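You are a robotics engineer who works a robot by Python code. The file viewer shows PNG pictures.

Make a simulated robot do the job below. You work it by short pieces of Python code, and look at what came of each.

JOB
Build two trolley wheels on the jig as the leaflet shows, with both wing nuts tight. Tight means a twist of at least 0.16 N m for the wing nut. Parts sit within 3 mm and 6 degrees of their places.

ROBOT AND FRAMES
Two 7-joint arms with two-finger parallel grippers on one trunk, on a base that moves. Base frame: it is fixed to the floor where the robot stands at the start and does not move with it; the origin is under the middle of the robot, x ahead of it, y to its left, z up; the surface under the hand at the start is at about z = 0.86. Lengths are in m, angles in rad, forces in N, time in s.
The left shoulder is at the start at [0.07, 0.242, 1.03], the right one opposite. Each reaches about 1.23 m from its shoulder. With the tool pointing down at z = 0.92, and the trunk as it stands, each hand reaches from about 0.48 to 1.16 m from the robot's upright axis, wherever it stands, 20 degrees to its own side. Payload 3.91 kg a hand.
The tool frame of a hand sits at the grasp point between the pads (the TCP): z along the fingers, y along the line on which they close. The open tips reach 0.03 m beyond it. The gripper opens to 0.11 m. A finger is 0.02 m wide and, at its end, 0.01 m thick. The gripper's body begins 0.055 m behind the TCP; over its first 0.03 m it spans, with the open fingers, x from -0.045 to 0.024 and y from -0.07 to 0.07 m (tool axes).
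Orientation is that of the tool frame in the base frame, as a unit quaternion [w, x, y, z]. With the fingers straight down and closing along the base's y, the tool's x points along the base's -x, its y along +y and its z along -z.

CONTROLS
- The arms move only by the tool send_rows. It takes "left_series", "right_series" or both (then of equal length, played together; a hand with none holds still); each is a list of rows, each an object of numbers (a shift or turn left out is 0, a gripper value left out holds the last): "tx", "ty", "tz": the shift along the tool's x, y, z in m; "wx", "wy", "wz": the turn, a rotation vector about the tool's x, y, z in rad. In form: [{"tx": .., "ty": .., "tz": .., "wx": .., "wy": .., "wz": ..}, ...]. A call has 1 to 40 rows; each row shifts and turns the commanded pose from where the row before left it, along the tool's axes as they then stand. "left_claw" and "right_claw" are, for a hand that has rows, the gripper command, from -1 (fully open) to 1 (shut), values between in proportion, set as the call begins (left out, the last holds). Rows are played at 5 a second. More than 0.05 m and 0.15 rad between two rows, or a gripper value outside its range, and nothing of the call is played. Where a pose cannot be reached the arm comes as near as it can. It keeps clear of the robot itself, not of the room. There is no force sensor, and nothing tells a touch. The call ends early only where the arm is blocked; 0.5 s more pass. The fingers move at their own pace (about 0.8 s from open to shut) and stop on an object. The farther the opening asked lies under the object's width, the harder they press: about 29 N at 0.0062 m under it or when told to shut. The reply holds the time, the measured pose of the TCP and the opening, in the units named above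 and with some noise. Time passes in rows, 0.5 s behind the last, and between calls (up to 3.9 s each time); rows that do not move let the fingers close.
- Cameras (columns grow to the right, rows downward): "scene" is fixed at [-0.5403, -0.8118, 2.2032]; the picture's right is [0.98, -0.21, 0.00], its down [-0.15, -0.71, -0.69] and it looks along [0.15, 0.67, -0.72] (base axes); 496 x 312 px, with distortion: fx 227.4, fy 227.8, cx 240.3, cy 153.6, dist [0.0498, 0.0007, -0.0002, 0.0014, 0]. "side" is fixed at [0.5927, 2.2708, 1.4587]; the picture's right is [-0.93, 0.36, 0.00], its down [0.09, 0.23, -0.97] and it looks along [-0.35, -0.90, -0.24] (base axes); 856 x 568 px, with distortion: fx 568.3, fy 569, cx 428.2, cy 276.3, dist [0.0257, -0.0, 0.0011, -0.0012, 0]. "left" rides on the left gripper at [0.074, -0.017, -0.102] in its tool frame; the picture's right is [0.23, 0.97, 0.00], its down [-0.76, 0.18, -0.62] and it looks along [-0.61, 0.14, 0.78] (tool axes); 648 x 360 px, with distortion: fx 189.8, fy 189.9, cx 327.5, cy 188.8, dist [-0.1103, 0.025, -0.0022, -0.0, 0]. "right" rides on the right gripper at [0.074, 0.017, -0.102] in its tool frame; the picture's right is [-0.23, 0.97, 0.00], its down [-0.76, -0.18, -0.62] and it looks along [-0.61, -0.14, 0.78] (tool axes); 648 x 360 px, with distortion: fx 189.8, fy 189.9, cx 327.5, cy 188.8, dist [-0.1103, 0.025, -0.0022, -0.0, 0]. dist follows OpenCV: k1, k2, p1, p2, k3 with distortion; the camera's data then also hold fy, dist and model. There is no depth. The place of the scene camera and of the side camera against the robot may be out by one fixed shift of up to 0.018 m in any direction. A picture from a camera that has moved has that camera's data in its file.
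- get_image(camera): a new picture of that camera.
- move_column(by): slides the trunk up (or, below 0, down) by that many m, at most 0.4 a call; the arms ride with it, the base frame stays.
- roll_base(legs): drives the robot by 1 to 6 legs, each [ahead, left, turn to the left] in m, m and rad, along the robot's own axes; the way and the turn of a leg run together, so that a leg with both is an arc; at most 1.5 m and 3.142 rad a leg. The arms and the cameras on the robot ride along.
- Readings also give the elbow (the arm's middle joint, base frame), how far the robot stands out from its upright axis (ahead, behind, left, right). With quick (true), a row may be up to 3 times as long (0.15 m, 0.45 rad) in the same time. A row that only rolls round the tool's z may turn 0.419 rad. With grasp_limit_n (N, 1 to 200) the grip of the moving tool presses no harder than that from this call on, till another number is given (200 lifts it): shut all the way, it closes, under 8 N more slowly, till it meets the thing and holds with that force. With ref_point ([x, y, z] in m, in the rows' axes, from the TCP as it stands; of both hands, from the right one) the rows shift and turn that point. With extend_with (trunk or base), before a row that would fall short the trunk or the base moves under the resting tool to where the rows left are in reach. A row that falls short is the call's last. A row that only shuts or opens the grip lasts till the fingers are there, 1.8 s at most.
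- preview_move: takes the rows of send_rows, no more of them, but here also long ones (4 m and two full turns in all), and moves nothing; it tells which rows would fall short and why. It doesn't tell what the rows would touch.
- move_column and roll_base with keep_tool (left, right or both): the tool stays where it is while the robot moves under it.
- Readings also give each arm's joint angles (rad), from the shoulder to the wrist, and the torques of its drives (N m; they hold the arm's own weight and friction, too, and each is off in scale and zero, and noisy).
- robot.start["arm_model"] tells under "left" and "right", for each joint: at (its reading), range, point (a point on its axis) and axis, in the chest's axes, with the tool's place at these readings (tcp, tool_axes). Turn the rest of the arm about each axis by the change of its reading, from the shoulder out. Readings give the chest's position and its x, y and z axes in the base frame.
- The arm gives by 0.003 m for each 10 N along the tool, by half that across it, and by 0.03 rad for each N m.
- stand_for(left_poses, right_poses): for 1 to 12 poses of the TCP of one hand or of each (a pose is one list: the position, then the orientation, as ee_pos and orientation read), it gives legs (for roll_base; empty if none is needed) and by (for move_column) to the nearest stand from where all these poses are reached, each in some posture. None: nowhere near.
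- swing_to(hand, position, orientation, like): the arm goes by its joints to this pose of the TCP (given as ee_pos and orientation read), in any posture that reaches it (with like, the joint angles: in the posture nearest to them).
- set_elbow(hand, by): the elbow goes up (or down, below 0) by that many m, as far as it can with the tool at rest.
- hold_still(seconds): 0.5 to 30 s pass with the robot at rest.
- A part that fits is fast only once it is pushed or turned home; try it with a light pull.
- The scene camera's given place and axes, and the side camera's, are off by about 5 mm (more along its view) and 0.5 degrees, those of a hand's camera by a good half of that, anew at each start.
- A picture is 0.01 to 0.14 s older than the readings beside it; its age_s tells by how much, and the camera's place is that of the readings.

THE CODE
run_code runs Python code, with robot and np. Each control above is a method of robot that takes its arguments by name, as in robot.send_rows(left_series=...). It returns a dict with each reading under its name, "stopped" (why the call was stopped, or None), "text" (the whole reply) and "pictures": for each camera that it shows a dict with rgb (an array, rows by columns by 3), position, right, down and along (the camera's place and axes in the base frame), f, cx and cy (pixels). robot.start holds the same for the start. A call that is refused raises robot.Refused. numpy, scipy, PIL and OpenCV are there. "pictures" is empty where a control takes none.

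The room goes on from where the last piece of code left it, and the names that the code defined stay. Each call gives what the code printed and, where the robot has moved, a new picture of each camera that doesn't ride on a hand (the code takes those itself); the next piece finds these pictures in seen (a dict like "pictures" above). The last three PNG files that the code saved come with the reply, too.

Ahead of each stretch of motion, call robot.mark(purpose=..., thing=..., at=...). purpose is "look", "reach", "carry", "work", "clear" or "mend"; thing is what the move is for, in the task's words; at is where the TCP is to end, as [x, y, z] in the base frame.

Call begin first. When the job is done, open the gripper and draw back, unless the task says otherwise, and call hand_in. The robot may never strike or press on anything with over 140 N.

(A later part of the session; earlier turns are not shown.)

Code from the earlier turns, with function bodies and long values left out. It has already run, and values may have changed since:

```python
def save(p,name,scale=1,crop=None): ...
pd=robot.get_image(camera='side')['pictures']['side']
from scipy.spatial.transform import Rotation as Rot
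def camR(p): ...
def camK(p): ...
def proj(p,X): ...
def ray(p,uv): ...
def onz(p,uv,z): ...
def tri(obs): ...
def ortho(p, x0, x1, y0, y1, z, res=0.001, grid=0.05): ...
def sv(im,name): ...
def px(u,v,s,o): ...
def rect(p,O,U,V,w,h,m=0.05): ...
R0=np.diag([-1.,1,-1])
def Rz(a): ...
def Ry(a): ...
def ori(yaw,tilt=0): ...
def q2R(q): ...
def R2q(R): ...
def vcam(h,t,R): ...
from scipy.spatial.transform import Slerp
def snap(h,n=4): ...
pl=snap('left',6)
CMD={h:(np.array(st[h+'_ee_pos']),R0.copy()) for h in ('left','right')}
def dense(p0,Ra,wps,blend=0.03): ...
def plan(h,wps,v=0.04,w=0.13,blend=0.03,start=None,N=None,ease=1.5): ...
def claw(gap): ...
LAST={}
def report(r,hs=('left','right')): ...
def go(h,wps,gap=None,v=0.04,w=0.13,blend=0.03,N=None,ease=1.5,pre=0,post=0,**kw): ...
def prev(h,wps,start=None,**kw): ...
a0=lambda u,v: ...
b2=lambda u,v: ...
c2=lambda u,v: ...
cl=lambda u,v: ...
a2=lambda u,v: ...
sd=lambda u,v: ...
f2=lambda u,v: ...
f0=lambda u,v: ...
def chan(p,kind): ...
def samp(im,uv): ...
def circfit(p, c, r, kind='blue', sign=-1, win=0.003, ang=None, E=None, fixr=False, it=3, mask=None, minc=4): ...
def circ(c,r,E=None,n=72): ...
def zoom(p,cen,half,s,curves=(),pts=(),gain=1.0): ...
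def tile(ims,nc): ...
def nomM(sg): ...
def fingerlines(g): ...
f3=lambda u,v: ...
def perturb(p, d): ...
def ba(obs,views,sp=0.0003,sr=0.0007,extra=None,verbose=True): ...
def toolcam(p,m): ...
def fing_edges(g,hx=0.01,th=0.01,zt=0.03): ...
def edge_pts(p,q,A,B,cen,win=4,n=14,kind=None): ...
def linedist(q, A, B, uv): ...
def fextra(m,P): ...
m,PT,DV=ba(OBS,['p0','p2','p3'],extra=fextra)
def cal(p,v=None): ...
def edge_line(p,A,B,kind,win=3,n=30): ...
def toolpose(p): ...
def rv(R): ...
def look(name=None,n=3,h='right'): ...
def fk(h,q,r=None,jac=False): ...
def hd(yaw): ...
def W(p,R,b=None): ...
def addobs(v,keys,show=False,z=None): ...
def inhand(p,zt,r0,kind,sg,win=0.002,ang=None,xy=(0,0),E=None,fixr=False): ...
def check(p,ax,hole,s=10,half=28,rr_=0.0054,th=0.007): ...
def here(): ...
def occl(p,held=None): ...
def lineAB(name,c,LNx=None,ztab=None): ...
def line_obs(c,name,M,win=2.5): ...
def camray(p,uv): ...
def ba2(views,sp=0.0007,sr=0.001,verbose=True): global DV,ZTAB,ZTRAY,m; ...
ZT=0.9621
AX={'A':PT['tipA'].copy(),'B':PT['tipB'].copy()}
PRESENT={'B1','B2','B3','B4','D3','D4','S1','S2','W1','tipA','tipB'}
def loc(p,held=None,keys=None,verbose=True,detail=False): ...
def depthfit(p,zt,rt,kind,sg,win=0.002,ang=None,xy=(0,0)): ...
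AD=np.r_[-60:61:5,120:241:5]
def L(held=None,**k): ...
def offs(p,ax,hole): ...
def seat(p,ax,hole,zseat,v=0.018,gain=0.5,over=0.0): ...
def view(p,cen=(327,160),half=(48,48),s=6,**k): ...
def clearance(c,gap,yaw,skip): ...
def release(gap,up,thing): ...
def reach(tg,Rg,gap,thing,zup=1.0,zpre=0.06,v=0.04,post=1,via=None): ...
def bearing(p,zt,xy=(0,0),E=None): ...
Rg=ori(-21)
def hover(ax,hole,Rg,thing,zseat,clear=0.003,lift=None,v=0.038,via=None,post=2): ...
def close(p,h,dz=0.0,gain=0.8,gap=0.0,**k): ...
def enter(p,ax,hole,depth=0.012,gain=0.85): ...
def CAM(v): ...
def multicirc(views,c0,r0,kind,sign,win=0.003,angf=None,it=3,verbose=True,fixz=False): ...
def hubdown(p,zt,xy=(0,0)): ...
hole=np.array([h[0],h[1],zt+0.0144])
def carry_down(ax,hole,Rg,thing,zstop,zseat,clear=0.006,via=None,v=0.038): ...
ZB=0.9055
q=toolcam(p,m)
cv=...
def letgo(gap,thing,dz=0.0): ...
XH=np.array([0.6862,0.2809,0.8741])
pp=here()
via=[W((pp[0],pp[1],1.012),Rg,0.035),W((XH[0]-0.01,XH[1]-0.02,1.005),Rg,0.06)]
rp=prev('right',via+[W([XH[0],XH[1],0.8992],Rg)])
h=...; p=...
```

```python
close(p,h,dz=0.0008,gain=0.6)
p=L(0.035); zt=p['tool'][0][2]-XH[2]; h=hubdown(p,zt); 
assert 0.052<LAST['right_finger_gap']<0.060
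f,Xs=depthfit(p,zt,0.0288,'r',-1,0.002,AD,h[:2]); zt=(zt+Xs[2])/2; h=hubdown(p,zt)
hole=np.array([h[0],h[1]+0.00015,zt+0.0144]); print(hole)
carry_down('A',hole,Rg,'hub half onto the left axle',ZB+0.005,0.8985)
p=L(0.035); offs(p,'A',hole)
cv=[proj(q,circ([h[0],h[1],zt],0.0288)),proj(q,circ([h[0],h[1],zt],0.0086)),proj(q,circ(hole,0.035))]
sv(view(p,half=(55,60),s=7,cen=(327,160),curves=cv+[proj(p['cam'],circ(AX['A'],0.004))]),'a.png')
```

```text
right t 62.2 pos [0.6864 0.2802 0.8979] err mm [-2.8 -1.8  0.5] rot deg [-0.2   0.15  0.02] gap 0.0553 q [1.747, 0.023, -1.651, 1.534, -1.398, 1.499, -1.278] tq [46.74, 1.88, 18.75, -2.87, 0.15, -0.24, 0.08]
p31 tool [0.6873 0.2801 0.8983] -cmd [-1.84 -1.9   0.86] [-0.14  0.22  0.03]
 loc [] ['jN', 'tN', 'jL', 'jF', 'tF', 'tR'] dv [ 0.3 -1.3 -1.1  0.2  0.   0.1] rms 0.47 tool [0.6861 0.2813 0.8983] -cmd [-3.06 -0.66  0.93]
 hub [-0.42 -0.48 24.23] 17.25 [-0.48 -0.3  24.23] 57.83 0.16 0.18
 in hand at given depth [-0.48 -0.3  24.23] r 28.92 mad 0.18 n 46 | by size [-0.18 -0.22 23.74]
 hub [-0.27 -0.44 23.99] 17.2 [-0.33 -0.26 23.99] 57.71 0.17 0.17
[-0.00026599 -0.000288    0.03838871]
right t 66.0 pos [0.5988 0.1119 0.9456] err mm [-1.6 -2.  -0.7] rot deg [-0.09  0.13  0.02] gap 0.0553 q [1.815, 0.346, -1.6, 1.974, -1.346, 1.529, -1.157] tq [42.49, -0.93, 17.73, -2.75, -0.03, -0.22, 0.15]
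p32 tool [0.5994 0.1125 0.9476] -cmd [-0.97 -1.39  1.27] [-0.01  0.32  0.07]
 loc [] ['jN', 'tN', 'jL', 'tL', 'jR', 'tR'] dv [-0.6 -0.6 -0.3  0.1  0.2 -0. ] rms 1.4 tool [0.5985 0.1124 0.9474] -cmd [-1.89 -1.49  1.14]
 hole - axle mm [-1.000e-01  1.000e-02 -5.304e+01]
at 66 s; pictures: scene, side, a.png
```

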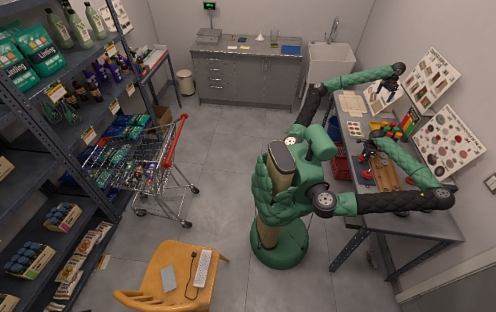

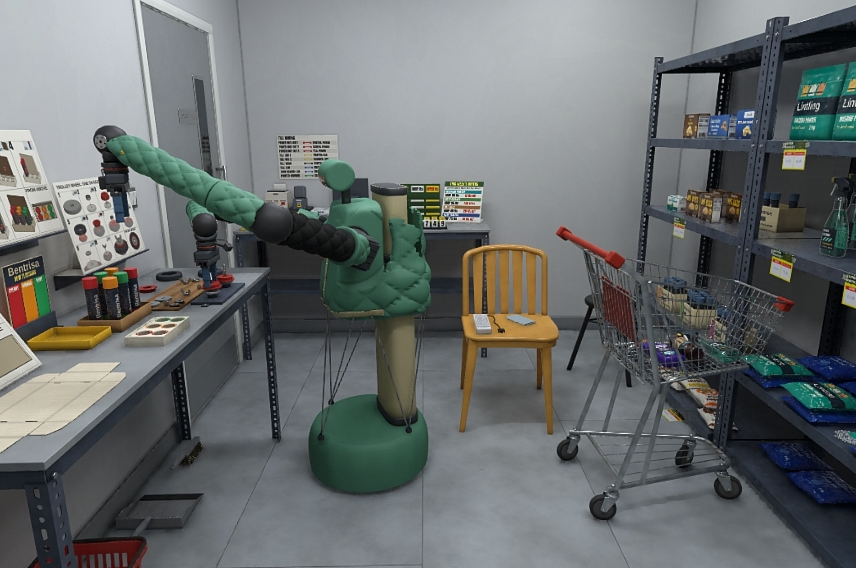

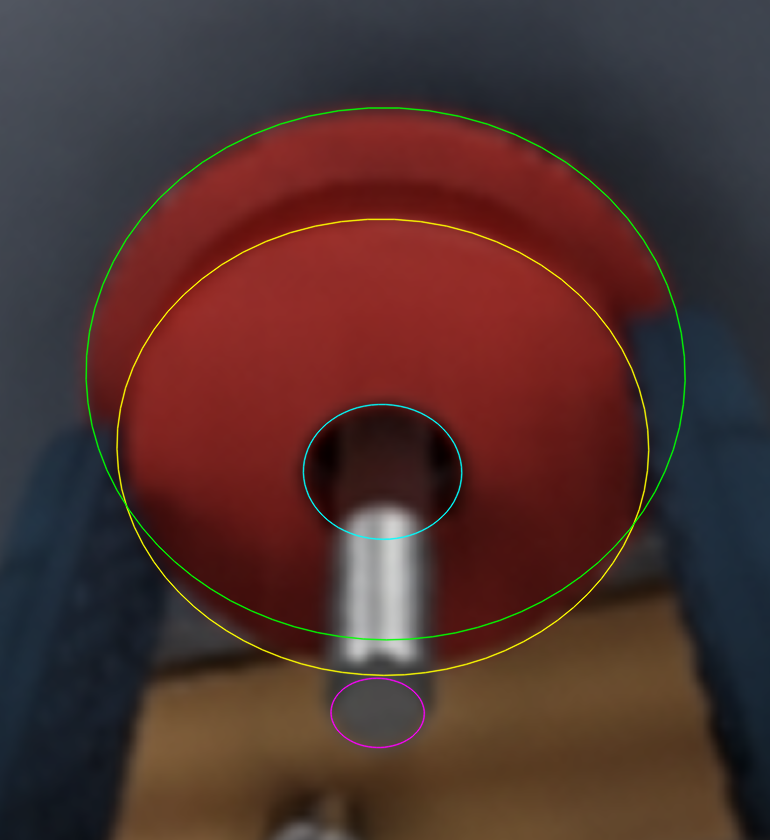

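```python
seat(p,'A',hole,0.8985,v=0.004,gain=0.5,over=0.002)
p=L(0.035); offs(p,'A',hole); print('hub bottom',(p['tool'][0]+p['tool'][1]@hole)[2])
X,e=tri([(CAM('p0'),f3(1152,264)),(CAM('p2'),f3(1186,460)),(pl,f3(420,176))]); print('red can top',X,e); CAN1=X
X,e=tri([(CAM('p0'),f3(1094,319)),(CAM('p2'),f3(1117,513)),(pl,f3(404,237))]); print('orange can top',X,e); CAN2=X
X,e=tri([(CAM('p15'),f3(1083,257)),(CAM('p2'),f3(996,319)),(CAM('p3'),f3(1197,312))]); print('box corner top',X,e); BOXC=X
pdn=dict(pd); pdn['rgb']=np.mean([robot.get_image(camera='side')['pictures']['side']['rgb'] for i in range(4)],0).round().astype(np.uint8)
tl=np.array([0.8133,0.41,1.2405])
def boxlines(t,R,x0,x1,y,z0,z1):
    L_=[]
    for z in(z0,z1): L_.append(t+np.array([[x0,-y,z],[x1,-y,z],[x1,y,z],[x0,y,z],[x0,-y,z]])@R.T)
    return L_
cvs=[proj(pdn,l) for l in boxlines(tl,R0,-0.045,0.024,0.07,-0.055,-0.085)+boxlines(tl,R0,-0.01,0.01,0.055,0.03,0.0)]
im1=zoom(pdn,proj(pdn,tl+[0,0,0.09]),(40,55),8,cvs,gain=1.5)
t,R=p['tool']; cvs=[proj(pdn,l) for l in boxlines(t,R,-0.045,0.024,0.07,-0.055,-0.085)+boxlines(t,R,-0.01,0.01,0.028,0.03,0.0)]
im2=zoom(pdn,proj(pdn,t+[0,0,0.09]),(40,55),8,cvs,gain=1.5)
sv(tile([im1,im2],2),'a.png')
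```

```text
hole - axle mm [-1.000e-01  1.000e-02 -5.304e+01]
right t 67.3 pos [0.5995 0.1127 0.9366] err mm [-0.9 -1.2  2.9] rot deg [-0.09  0.13  0.02] gap 0.0553 q [1.805, 0.344, -1.609, 1.976, -1.361, 1.522, -1.154] tq [39.44, -2.41, 15.18, -2.32, 0.24, -0.22, 0.18]
p33 tool [0.5989 0.1117 0.9379] -cmd [-1.53 -2.16  4.2 ] [-0.03  0.08  0.04]
 loc [] ['jN', 'jL', 'tL', 'jR', 'tR'] dv [ 0.6 -0.8 -0.4  0.3  0.4 -0.1] rms 0.29 tool [0.5985 0.1128 0.9377] -cmd [-1.9  -1.07  3.98]
 hole - axle mm [  0.09   0.42 -62.76]
hub bottom 0.8993215382458253
red can top [0.8323043  0.21699828 1.01693328] [array([ 2.79, -0.31]), array([-4.29, -1.95]), array([-0.72,  0.98])]
orange can top [0.88859429 0.1941412  1.01635215] [array([ 1.6 , -0.04]), array([-2.06, -2.8 ]), array([-1.53,  1.31])]
box corner top [0.78937641 0.19374383 0.89587614] [array([-5.99, -6.17]), array([-0.11,  2.45]), array([3.08, 0.45])]
at 67 s; pictures: scene, side, a.png
```

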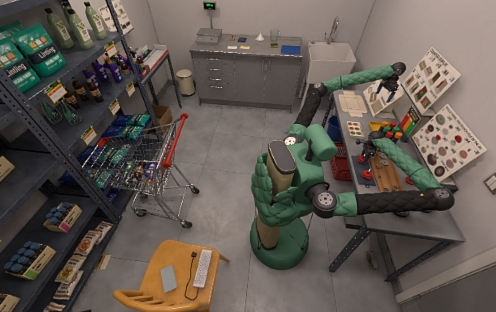

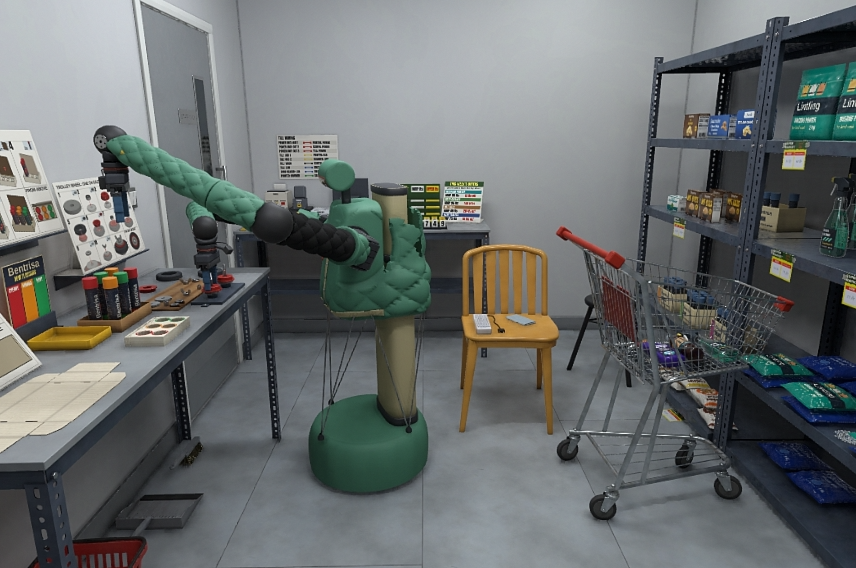

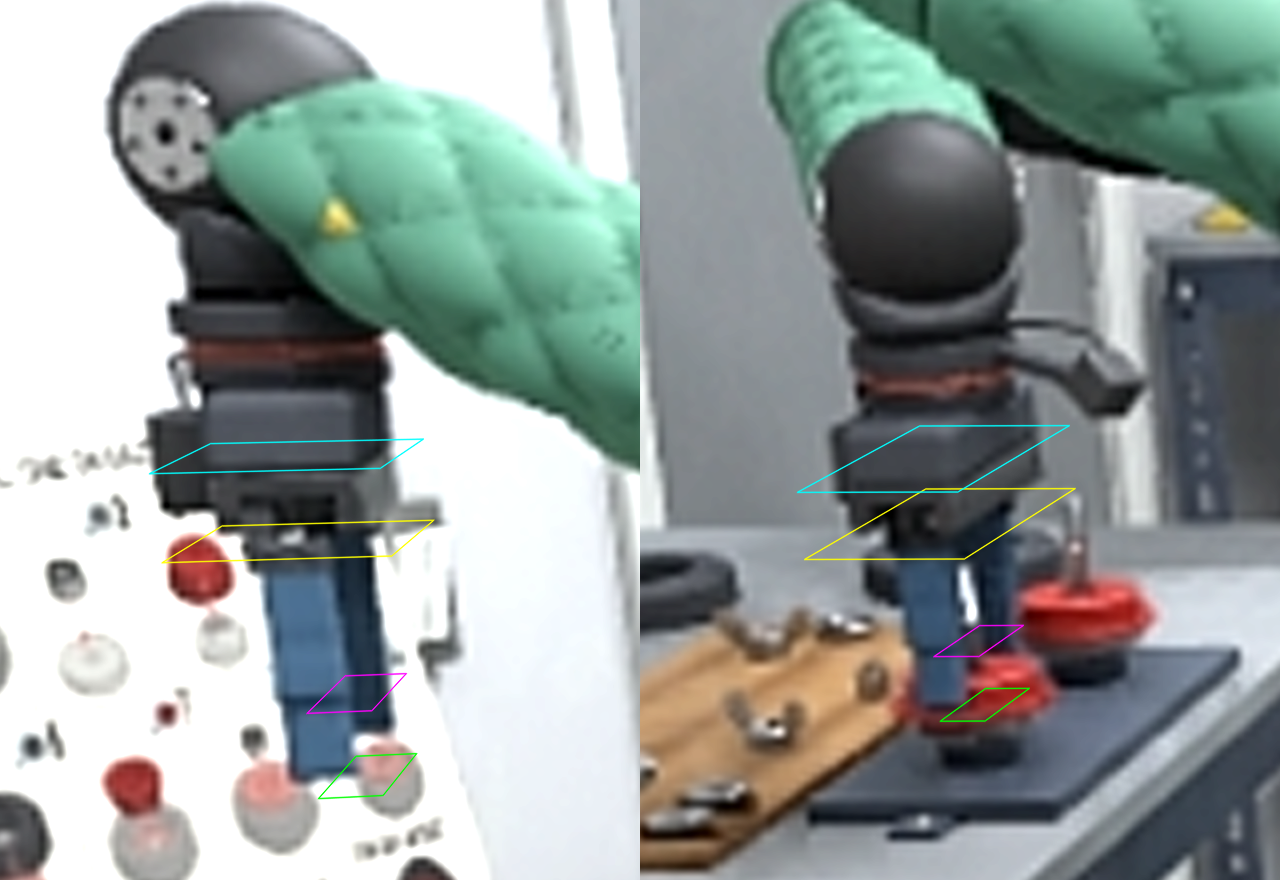

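```python
def letgo_up(gap,thing,up,dz=0.0):
    p=here()+[0,0,up]; robot.mark(purpose='clear',thing=thing,at=np.round(p,4).tolist())
    c0,R=CMD['right']
    r1,end=plan('right',[(c0+[0,0,dz+1e-6],R)],N=1,ease=0)
    r2,end=plan('right',[(c0+[0,0,up],R)],v=0.03,ease=1,start=end)
    r=robot.send_rows(right_series=r1+[{'tx':0.0}]*2+r2,right_claw=claw(gap)); CMD['right']=end; report(r,('right',)); return r
OFF=np.array([-0.002,-0.0015,0.0018])
letgo_up(0.072,'hub half',0.03,0.003)
X=PT['S2']; Rs=ori(-12)
reach([X[0],X[1],0.9082],Rs,0.029,'spacer (step 4)',zup=1.005,zpre=0.085)
p=L(); t,R=p['tool']; zt=t[2]-X[2]
def spacer(p,zt,xy=(0,0),win=0.0025):
    a=inhand(p,zt,0.0053,'gray',1,win,xy=xy); b=inhand(p,zt,0.0078,'blue',-1,0.0013,xy=a['c'][:2])
    print(' spacer',np.round(a['c']*1e3,2),round(a['r']*2e3,2),np.round(b['c']*1e3,2),round(b['r']*2e3,2),round(a['mad']*1e3,2),round(b['mad']*1e3,2)); return (a['c']+b['c'])/2
h=spacer(p,zt,(R.T@(X-t))[:2]); save(p,'b.png',2); sv(view(p,half=(25,25),s=14,curves=[proj(q,circ(h,0.0053)),proj(q,circ(h,0.0078))]),'a.png')
save(snap('left',2),'c.png',2)
```

```text
right t 68.7 pos [0.5986 0.1133 0.9623] err mm [-1.8 -0.6 -1.4] rot deg [-0.23  0.04  0.02] gap 0.0721 q [1.838, 0.344, -1.59, 1.963, -1.319, 1.541, -1.164] tq [43.03, -1.07, 18.47, -3.76, 0.05, -0.07, 0.15]
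right t 70.8 pos [0.7481 0.1508 0.9051] err mm [-2.  -0.4 -1.3] rot deg [ 0.13  0.1  -0.17] gap 0.0294 q [1.731, 0.237, -1.635, 1.607, -1.424, 1.532, -1.567] tq [49.3, -0.51, 19.38, -1.25, -0.04, -0.16, 0.1]
p34 tool [0.7483 0.1513 0.9072] -cmd [-1.84  0.02  0.79] [ 0.12  0.2  -0.21]
 loc ['S1', 'W1'] ['tN', 'jL', 'tL', 'tF', 'tR'] dv [-0.1 -0.7 -0.1  0.2 -0.1  0.1] rms 0.63 tool [0.7477 0.1514 0.9068] -cmd [-2.41  0.18  0.38]
 spacer [-1.19 -0.56 24.87] 10.12 [-1.21 -0.7  24.87] 16.32 0.19 0.16
at 71 s; pictures: scene, side, b.png, a.png, c.png
```

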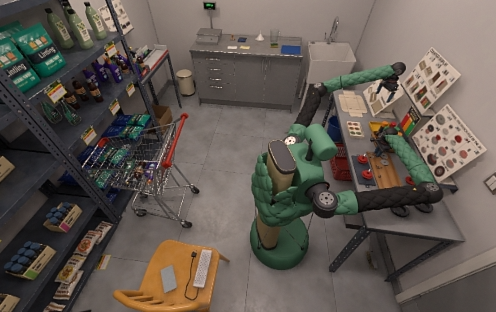

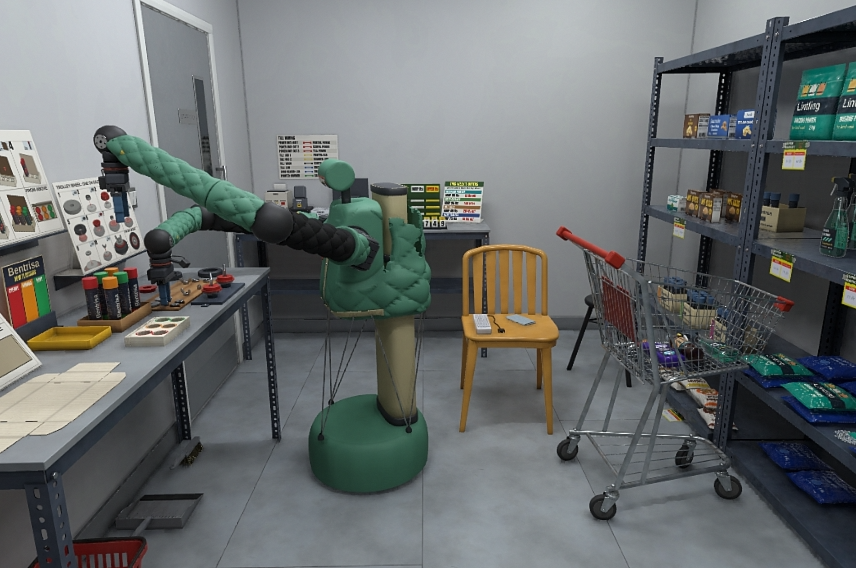

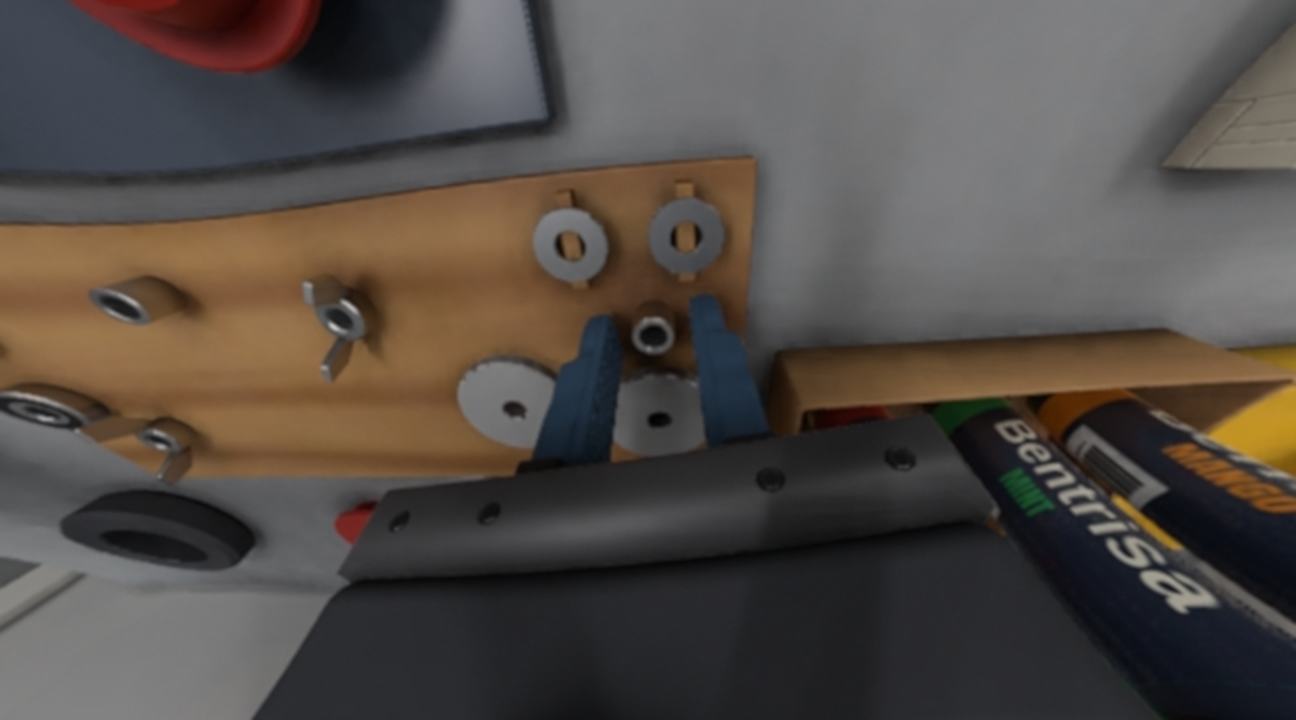

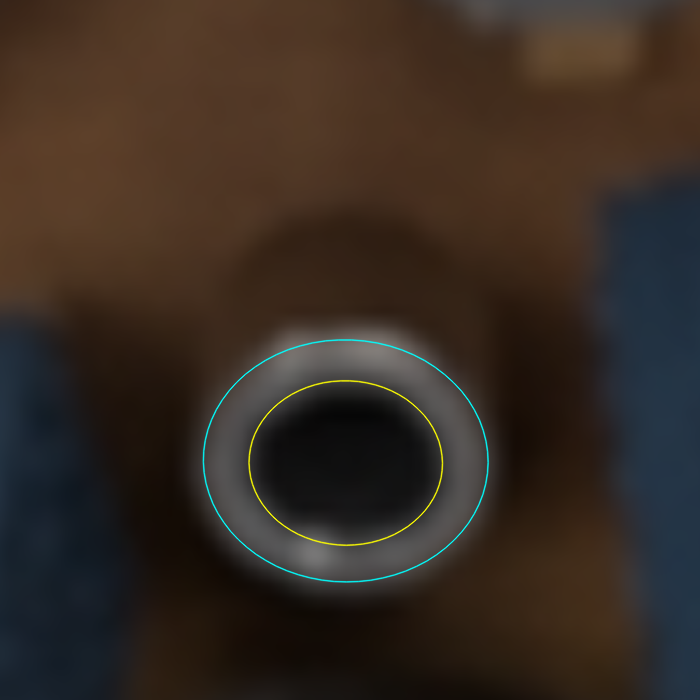

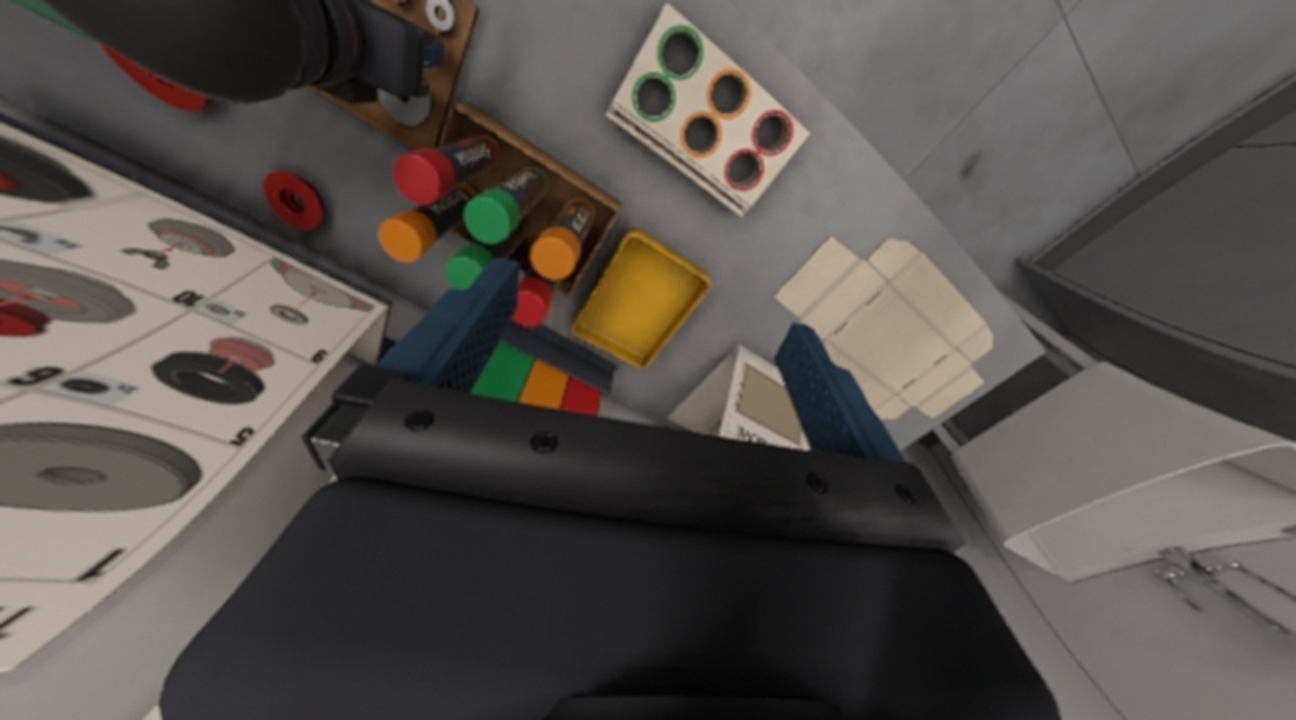

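```python
PRESENT.discard('S2')
close(p,h,dz=0.0,gain=0.5)
p=L(0.008); zt=(p['tool'][0][2]-X[2]+zt)/2; h=spacer(p,zt,h[:2]*0.5); im0=view(p,half=(25,25),s=12,curves=[proj(q,circ(h,0.0053)),proj(q,circ(h,0.0078))])
assert 0.011<LAST['right_finger_gap']<0.018
hole=np.array([h[0],h[1],zt+0.0164])
hover('A',hole,Rg,'spacer onto the left axle',ZB,clear=0.0045)
p=L(0.008); h=spacer(p,zt,h[:2],0.0015); offs(p,'A',hole)
sv(tile([im0,view(p,half=(25,25),s=12,cen=(327,155),curves=[proj(q,circ(h,0.0053)),proj(q,circ(h,0.0078)),proj(p['cam'],circ(AX['A'],0.004))])],2),'a.png')
```

```text
right t 71.8 pos [0.7492 0.1501 0.9053] err mm [-1.4 -0.7 -1.1] rot deg [ 0.13  0.1  -0.17] gap 0.0148 q [1.731, 0.239, -1.635, 1.606, -1.422, 1.532, -1.567] tq [49.73, -0.81, 18.71, -2.27, 0.01, -0.07, 0.11]
p35 tool [0.7485 0.1495 0.9067] -cmd [-2.14 -1.29  0.28] [ 0.19  0.09 -0.33]
 loc ['S1', 'W1'] ['tN', 'jL', 'tL', 'tF', 'tR'] dv [ 0.2 -0.3 -0.2 -0.   0.3 -0.6] rms 0.87 tool [0.7483 0.1499 0.9067] -cmd [-2.34 -0.94  0.29]
 spacer [-1.61 -0.26 24.82] 9.8 [-1.19 -0.29 24.82] 16.26 0.12 0.17
right t 74.3 pos [0.5961 0.1137 1.0053] err mm [-3.2 -0.6 -0.7] rot deg [0.18 0.32 0.27] gap 0.0148 q [1.871, 0.344, -1.545, 1.944, -1.267, 1.58, -1.173] tq [42.93, -0.51, 17.97, -3.73, -0.02, -0.14, 0.21]
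p36 tool [0.5969 0.1143 1.0078] -cmd [-2.38  0.05  1.84] [0.15 0.22 0.3 ]
 loc ['B1'] ['jN', 'tN', 'jL', 'tL', 'jF', 'jR', 'tR'] dv [-0.5 -1.2  0.5  0.6  0.2 -0.2] rms 0.52 tool [0.5961 0.1143 1.0067] -cmd [-3.21  0.03  0.69]
 spacer [-2.37 -0.1  24.82] 8.57 [-0.6  -0.35 24.82] 14.73 0.21 0.35
 hole - axle mm [-1.39  1.66  3.38]
at 74 s; pictures: scene, side, a.png
```

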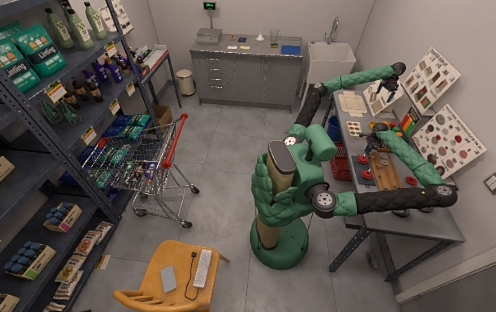

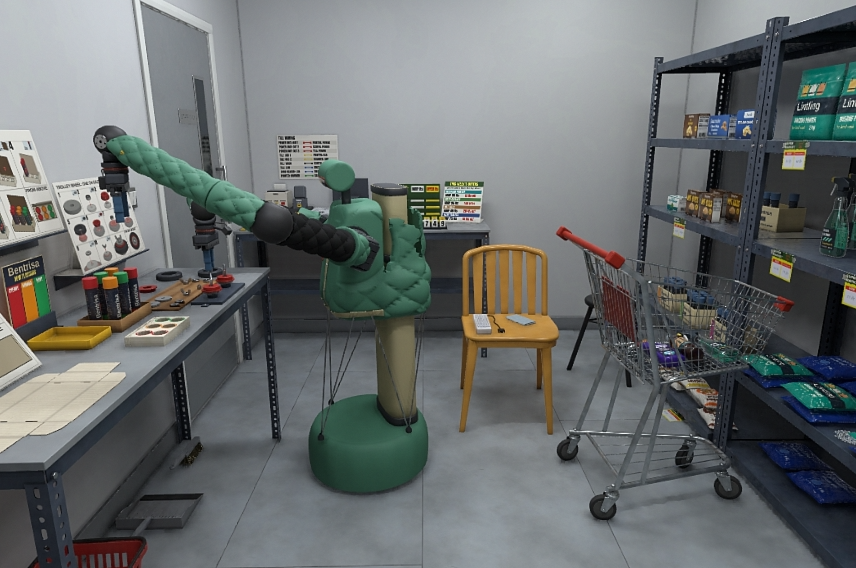

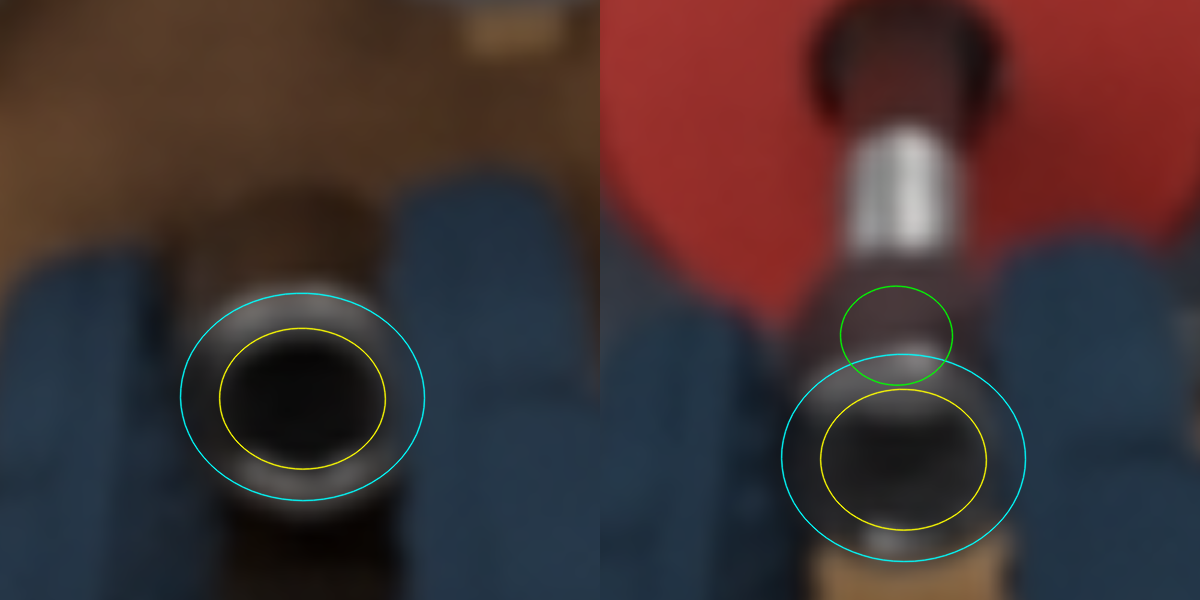

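```python
hole[0]=-0.0013
def trim(p,ax,hole,held,tol=0.0008,zc=0.0018):
    e=offs(p,ax,hole)
    if np.hypot(e[0],e[1])<=tol: return p
    c0,R=CMD['right']; go('right',[(c0-[0.9*e[0],0.9*e[1],max(e[2]-zc,0)],R)],N=2,ease=1)
    return L(held)
p=trim(p,'A',hole,0.008); e=offs(p,'A',hole)
ims=[view(p,half=(25,25),s=10,cen=(327,155),curves=[proj(q,circ([*hole[:2],zt],0.0078)),proj(p['cam'],circ(AX['A'],0.004))])]
if np.hypot(e[0],e[1])<0.0011:
    enter(p,'A',hole,depth=0.010,gain=0.6); p=L(0.008); offs(p,'A',hole)
    ims.append(view(p,half=(25,25),s=10,cen=(327,155),curves=[proj(q,circ([*hole[:2],zt],0.0078)),proj(p['cam'],circ(AX['A'],0.004))]))
sv(tile(ims,2),'a.png')
```

```text
hole - axle mm [-1.48  1.69  3.38]
right t 75.8 pos [0.5992 0.1106 1.0036] err mm [-1.4 -2.1 -0.8] rot deg [0.18 0.32 0.27] gap 0.0148 q [1.868, 0.347, -1.546, 1.944, -1.272, 1.58, -1.178] tq [42.69, -1.67, 17.87, -3.43, -0.02, -0.07, 0.15]
p37 tool [0.5996 0.1104 1.0017] -cmd [-1.   -2.33 -2.7 ] [0.16 0.32 0.27]
 loc ['B1'] ['jN', 'tN', 'jL', 'tL', 'jF', 'jR', 'tR'] dv [ 0.8  0.5 -3.1 -0.1  0.4 -0.1] rms 0.42 tool [0.5988 0.1119 1.0045] -cmd [-1.79 -0.79  0.11]
 hole - axle mm [ 1.24 -0.65  1.22]
at 76 s; pictures: scene, side, a.png
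```

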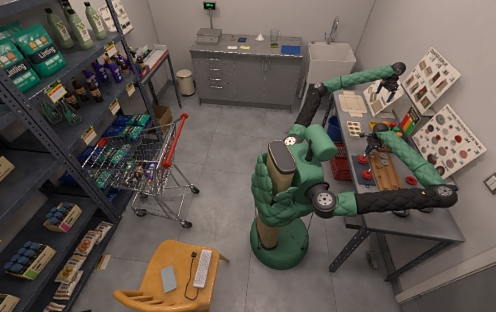

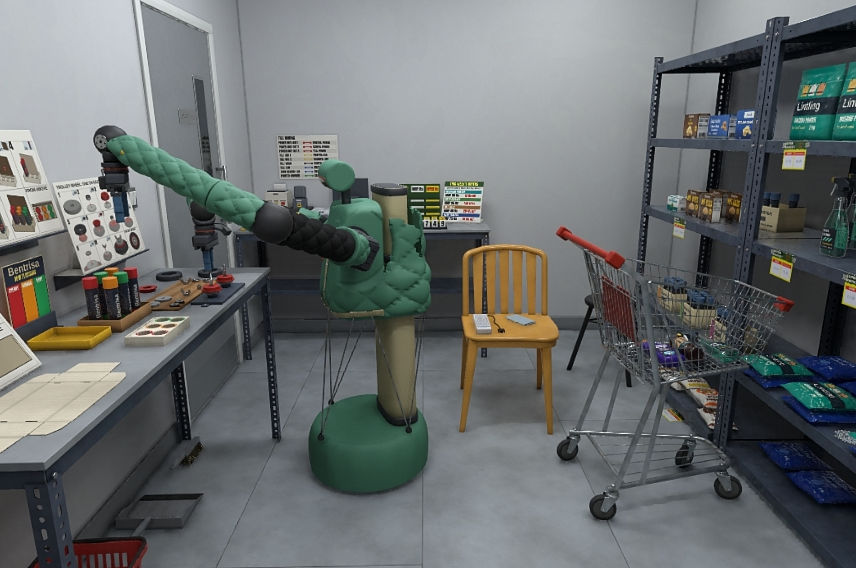

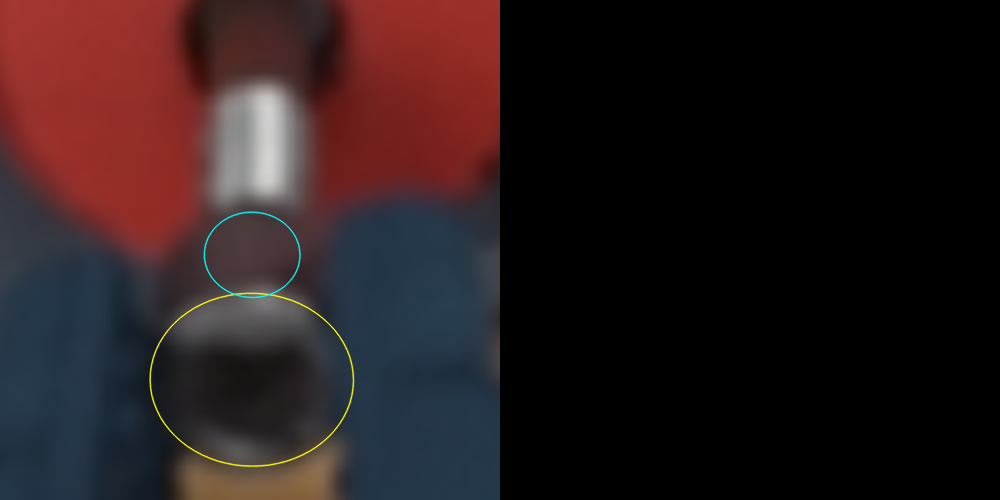

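```python
enter(p,'A',hole,depth=0.010,gain=0.85); p=L(0.008); e=offs(p,'A',hole)
sv(view(p,half=(25,25),s=10,cen=(327,155),curves=[proj(q,circ([*hole[:2],zt],0.0078)),proj(p['cam'],circ(AX['A'],0.004))]),'a.png')
```

```text
hole - axle mm [ 1.24 -0.65  1.22]
right t 77.1 pos [0.5969 0.1142 0.9912] err mm [-2.7  0.9 -2. ] rot deg [ 0.   0.  -0.2] gap 0.0142 q [1.866, 0.346, -1.567, 1.955, -1.283, 1.559, -1.164] tq [43.29, -1.17, 18.06, -3.45, -0.06, -0.13, 0.21]
p38 tool [0.5962 0.113  0.9924] -cmd [-3.33 -0.25 -0.81] [ 0.06  0.24 -0.16]
 loc ['B1'] ['jN', 'tN', 'jL', 'tL', 'jF', 'jR', 'tR'] dv [ 0.6  0.5 -0.2 -0.2  0.3  0.3] rms 0.55 tool [0.5968 0.1134 0.9929] -cmd [-2.77  0.1  -0.35]
 hole - axle mm [ -0.74   0.71 -10.45]
at 77 s; pictures: scene, side, a.png
```

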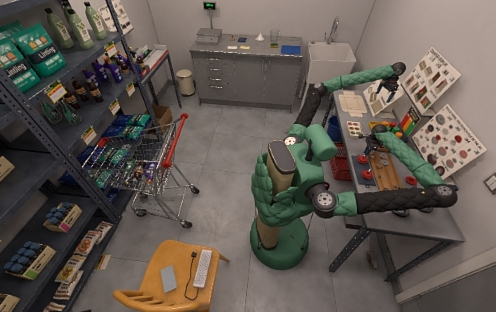

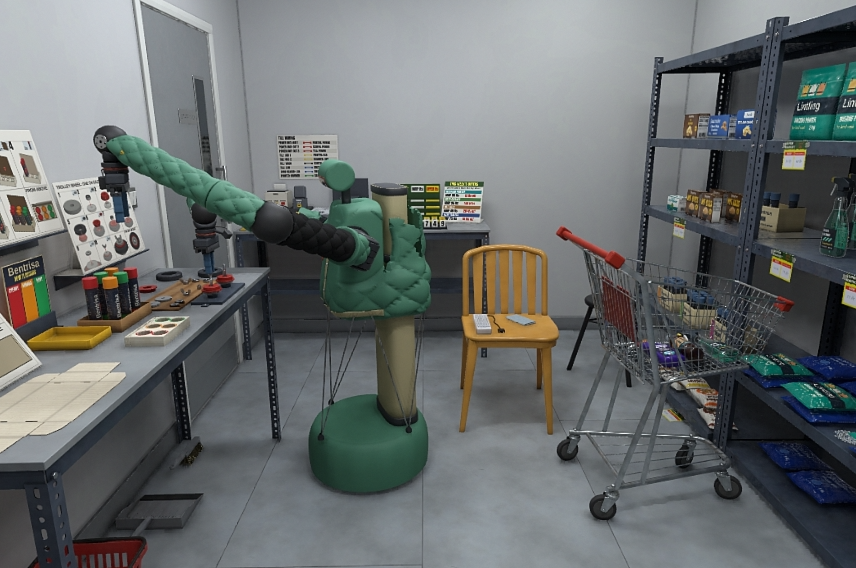

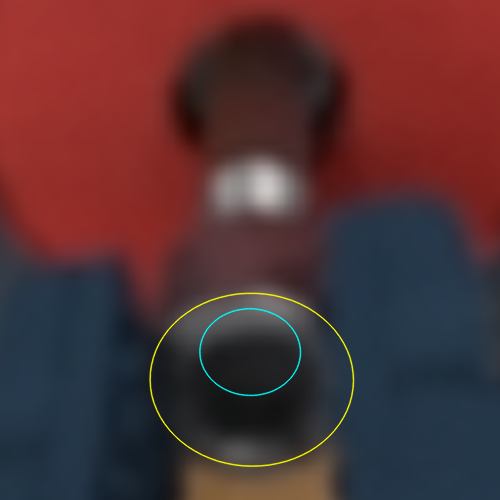

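```python
def seat2(p,ax,hole,zseat,slow=0.012,gain=0.6,over=0.0,v=0.018,vs=0.005):
    e=offs(p,ax,hole); c0,R=CMD['right']; dz=zseat-(ZT+e[2])-over
    end=c0+[-gain*e[0],-gain*e[1],dz]; n=int(np.ceil((-dz-slow)/v+1)); ns=int(np.ceil(slow/vs))
    r1,e1=plan('right',[(end+[0,0,slow],R)],v=v,N=n,ease=1)
    r2,e2=plan('right',[(end,R)],N=ns,ease=0,start=e1)
    r=robot.send_rows(right_series=r1+r2); CMD['right']=e2; report(r,('right',)); return r
seat2(p,'A',hole,ZB+0.001,gain=0.7)
p=L(0.008); e=offs(p,'A',hole); print('bottom',ZT+e[2])
sv(view(p,half=(40,40),s=10,cen=(327,160),curves=[proj(q,circ([*hole[:2],zt],0.0078))],gain=1.4),'a.png')
```

```text
hole - axle mm [ -0.74   0.71 -10.45]
right t 78.7 pos [0.5966 0.113  0.9479] err mm [-3.5  0.2 -0.2] rot deg [ 0.25  0.07 -0.2 ] gap 0.0143 q [1.819, 0.349, -1.6, 1.977, -1.344, 1.524, -1.15] tq [42.2, 0.09, 16.64, -2.11, 0.18, 0.71, 0.17]
p39 tool [0.5981 0.1114 0.95  ] -cmd [-2.03 -1.36  1.98] [ 0.31  0.21 -0.22]
 loc [] ['jN', 'tN', 'jL', 'tL', 'jF', 'jR', 'tR'] dv [ 0.3 -1.5 -0.2  0.1  0.7 -0.3] rms 0.73 tool [0.5972 0.1125 0.9493] -cmd [-2.87 -0.32  1.2 ]
 hole - axle mm [-3.100e-01 -1.000e-02 -5.406e+01]
bottom 0.9080435031686293
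at 79 s; pictures: scene, side, a.png
```

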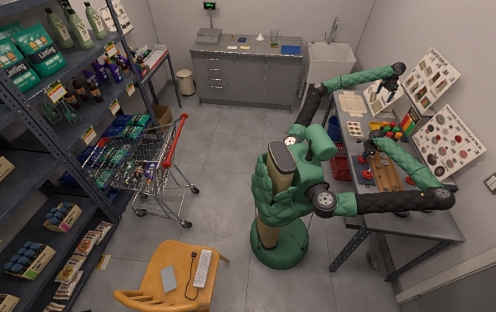

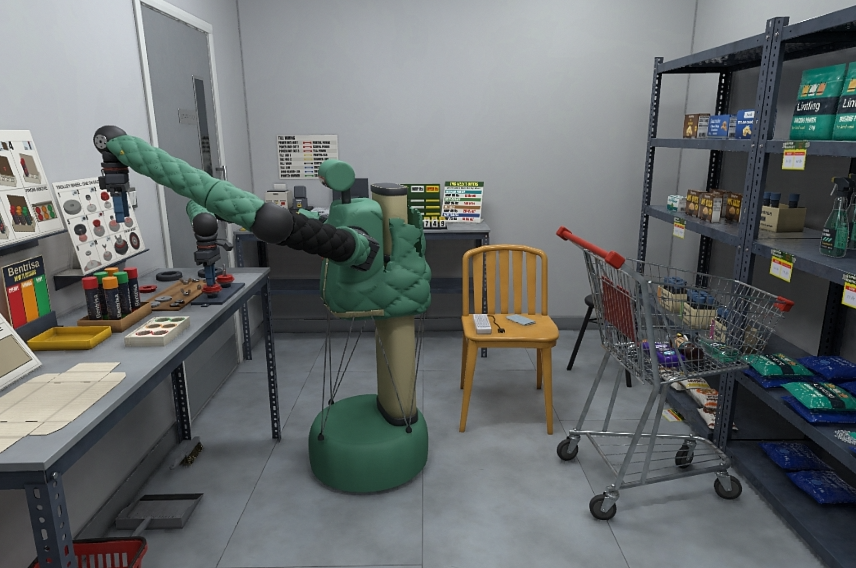

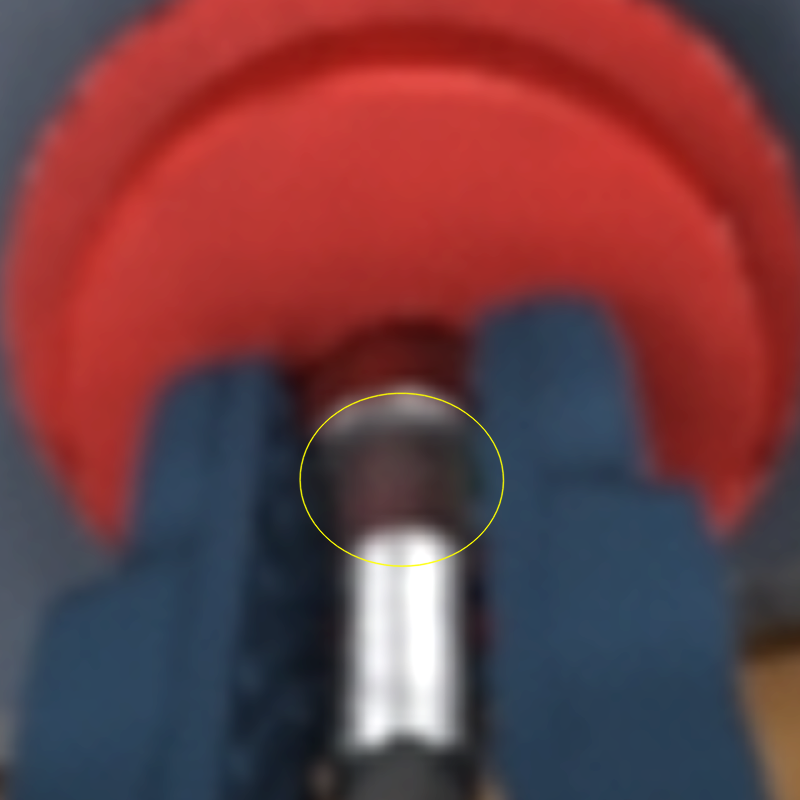

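```python
def hover(ax,hole,Rg,thing,zseat,clear=0.007,v=0.038,via=None,post=0,drop=0.022):
    tg=AX[ax]+[0,0,clear]-Rg@hole; fin=np.array([AX[ax][0],AX[ax][1],zseat])-Rg@hole
    robot.mark(purpose='carry',thing=thing,at=np.round(fin,4).tolist())
    p=here(); R1=CMD['right'][1]; top=tg+[0,0,drop]
    Rm=Slerp([0,1],Rot.from_matrix([R1,Rg]))(0.25).as_matrix()
    wp=via if via is not None else [W(p+[0,0,0.025],R1,0.01),W((p[0],p[1],top[2]),Rm,0.06)]
    r1,e1=plan('right',wp+[W(top,Rg,0.014),W(tg+[0,0,0.006],Rg)],v=v,ease=2.5)
    r2,e2=plan('right',[W(tg,Rg)],N=2,ease=0,start=e1)
    r=robot.send_rows(right_series=r1+r2+[{'tx':0.0}]*post); CMD['right']=e2; report(r,('right',)); return r
def enter(p,ax,hole,depth=0.012,gain=0.85):
    e=offs(p,ax,hole); c0,Rg=CMD['right']; c1=c0-gain*np.array([e[0],e[1],0])
    rows1,end=plan('right',[(c1+[0,0,-np.clip(e[2]-0.004,0.0,0.003)],Rg)],N=1,ease=0)
    rows2,end=plan('right',[(c1+[0,0,-e[2]-depth],Rg)],v=0.0045,ease=1.5,start=end)
    r=robot.send_rows(right_series=rows1+rows2); CMD['right']=end; report(r,('right',)); return r
OFF=np.array([-0.0022,-0.0012,0.0012])
letgo(0.030,'spacer',-0.0005)
X=PT['S1']
reach([X[0],X[1],0.9078],Rg,None,'spacer (step 4)',zup=1.005,zpre=0.09)
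p=L(); t,R=p['tool']; zt=t[2]-X[2]; h=spacer(p,zt,(R.T@(X-t))[:2]); h0=h.copy()
im0=view(p,half=(25,25),s=10,curves=[proj(q,circ(h,0.0053)),proj(q,circ(h,0.0078))]); save(p,'b.png',2)
assert abs(h[0])<0.004 and abs(h[1])<0.004
PRESENT.discard('S1'); close(p,h,gain=0.0)
p=L(0.008); zt=(p['tool'][0][2]-X[2]+zt)/2; h=spacer(p,zt,(h[0],0))
sv(tile([im0,view(p,half=(25,25),s=10,curves=[proj(q,circ(h,0.0053)),proj(q,circ(h,0.0078))])],2),'a.png')
```

```text
right t 79.5 pos [0.5967 0.1125 0.9449] err mm [-3.4 -0.3 -2.7] rot deg [ 0.27  0.18 -0.2 ] gap 0.0302 q [1.817, 0.349, -1.602, 1.977, -1.346, 1.524, -1.152] tq [43.5, -1.48, 17.57, -3.42, 0.09, 0.01, 0.08]
right t 81.9 pos [ 0.6431 -0.0433  0.903 ] err mm [-2.6 -3.3 -3.6] rot deg [ 0.   0.  -0.2] gap 0.0302 q [1.756, 0.632, -1.641, 2.056, -1.428, 1.532, -1.356] tq [41.38, -4.35, 18.14, -2.28, -0.02, -0.14, 0.08]
p40 tool [ 0.643  -0.0435  0.9068] -cmd [-2.67 -3.53  0.19] [ 0.08  0.23 -0.19]
 loc ['B1', 'D4'] ['tN', 'jF', 'tF', 'jR', 'tR'] dv [ 0.8 -1.   1.6  0.2  0.2 -0.5] rms 0.74 tool [ 0.6437 -0.0429  0.9049] -cmd [-2.03 -2.92 -1.71]
 spacer [ 0.84  1.88 22.97] 10.44 [ 0.72  1.84 22.97] 16.5 0.17 0.14
right t 82.9 pos [ 0.6439 -0.0426  0.9035] err mm [-1.8 -2.6 -3.1] rot deg [ 0.02  0.11 -0.2 ] gap 0.0151 q [1.756, 0.632, -1.639, 2.056, -1.426, 1.534, -1.356] tq [41.39, -3.1, 17.93, -2.06, 0.09, -0.13, 0.12]
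p41 tool [ 0.644  -0.042   0.9053] -cmd [-1.73 -2.03 -1.27] [ 0.07  0.2  -0.07]
 loc ['B1', 'D4'] ['tN', 'jF', 'tF', 'jR', 'tR'] dv [-0.8  0.1  0.2 -0.1 -0.6 -0.1] rms 0.69 tool [ 0.6437 -0.0429  0.9052] -cmd [-2.03 -2.86 -1.37]
 spacer [ 1.16  0.17 23.14] 10.11 [ 0.95  1.07 23.14] 15.9 0.25 0.53
at 83 s; pictures: scene, side, b.png, a.png
```

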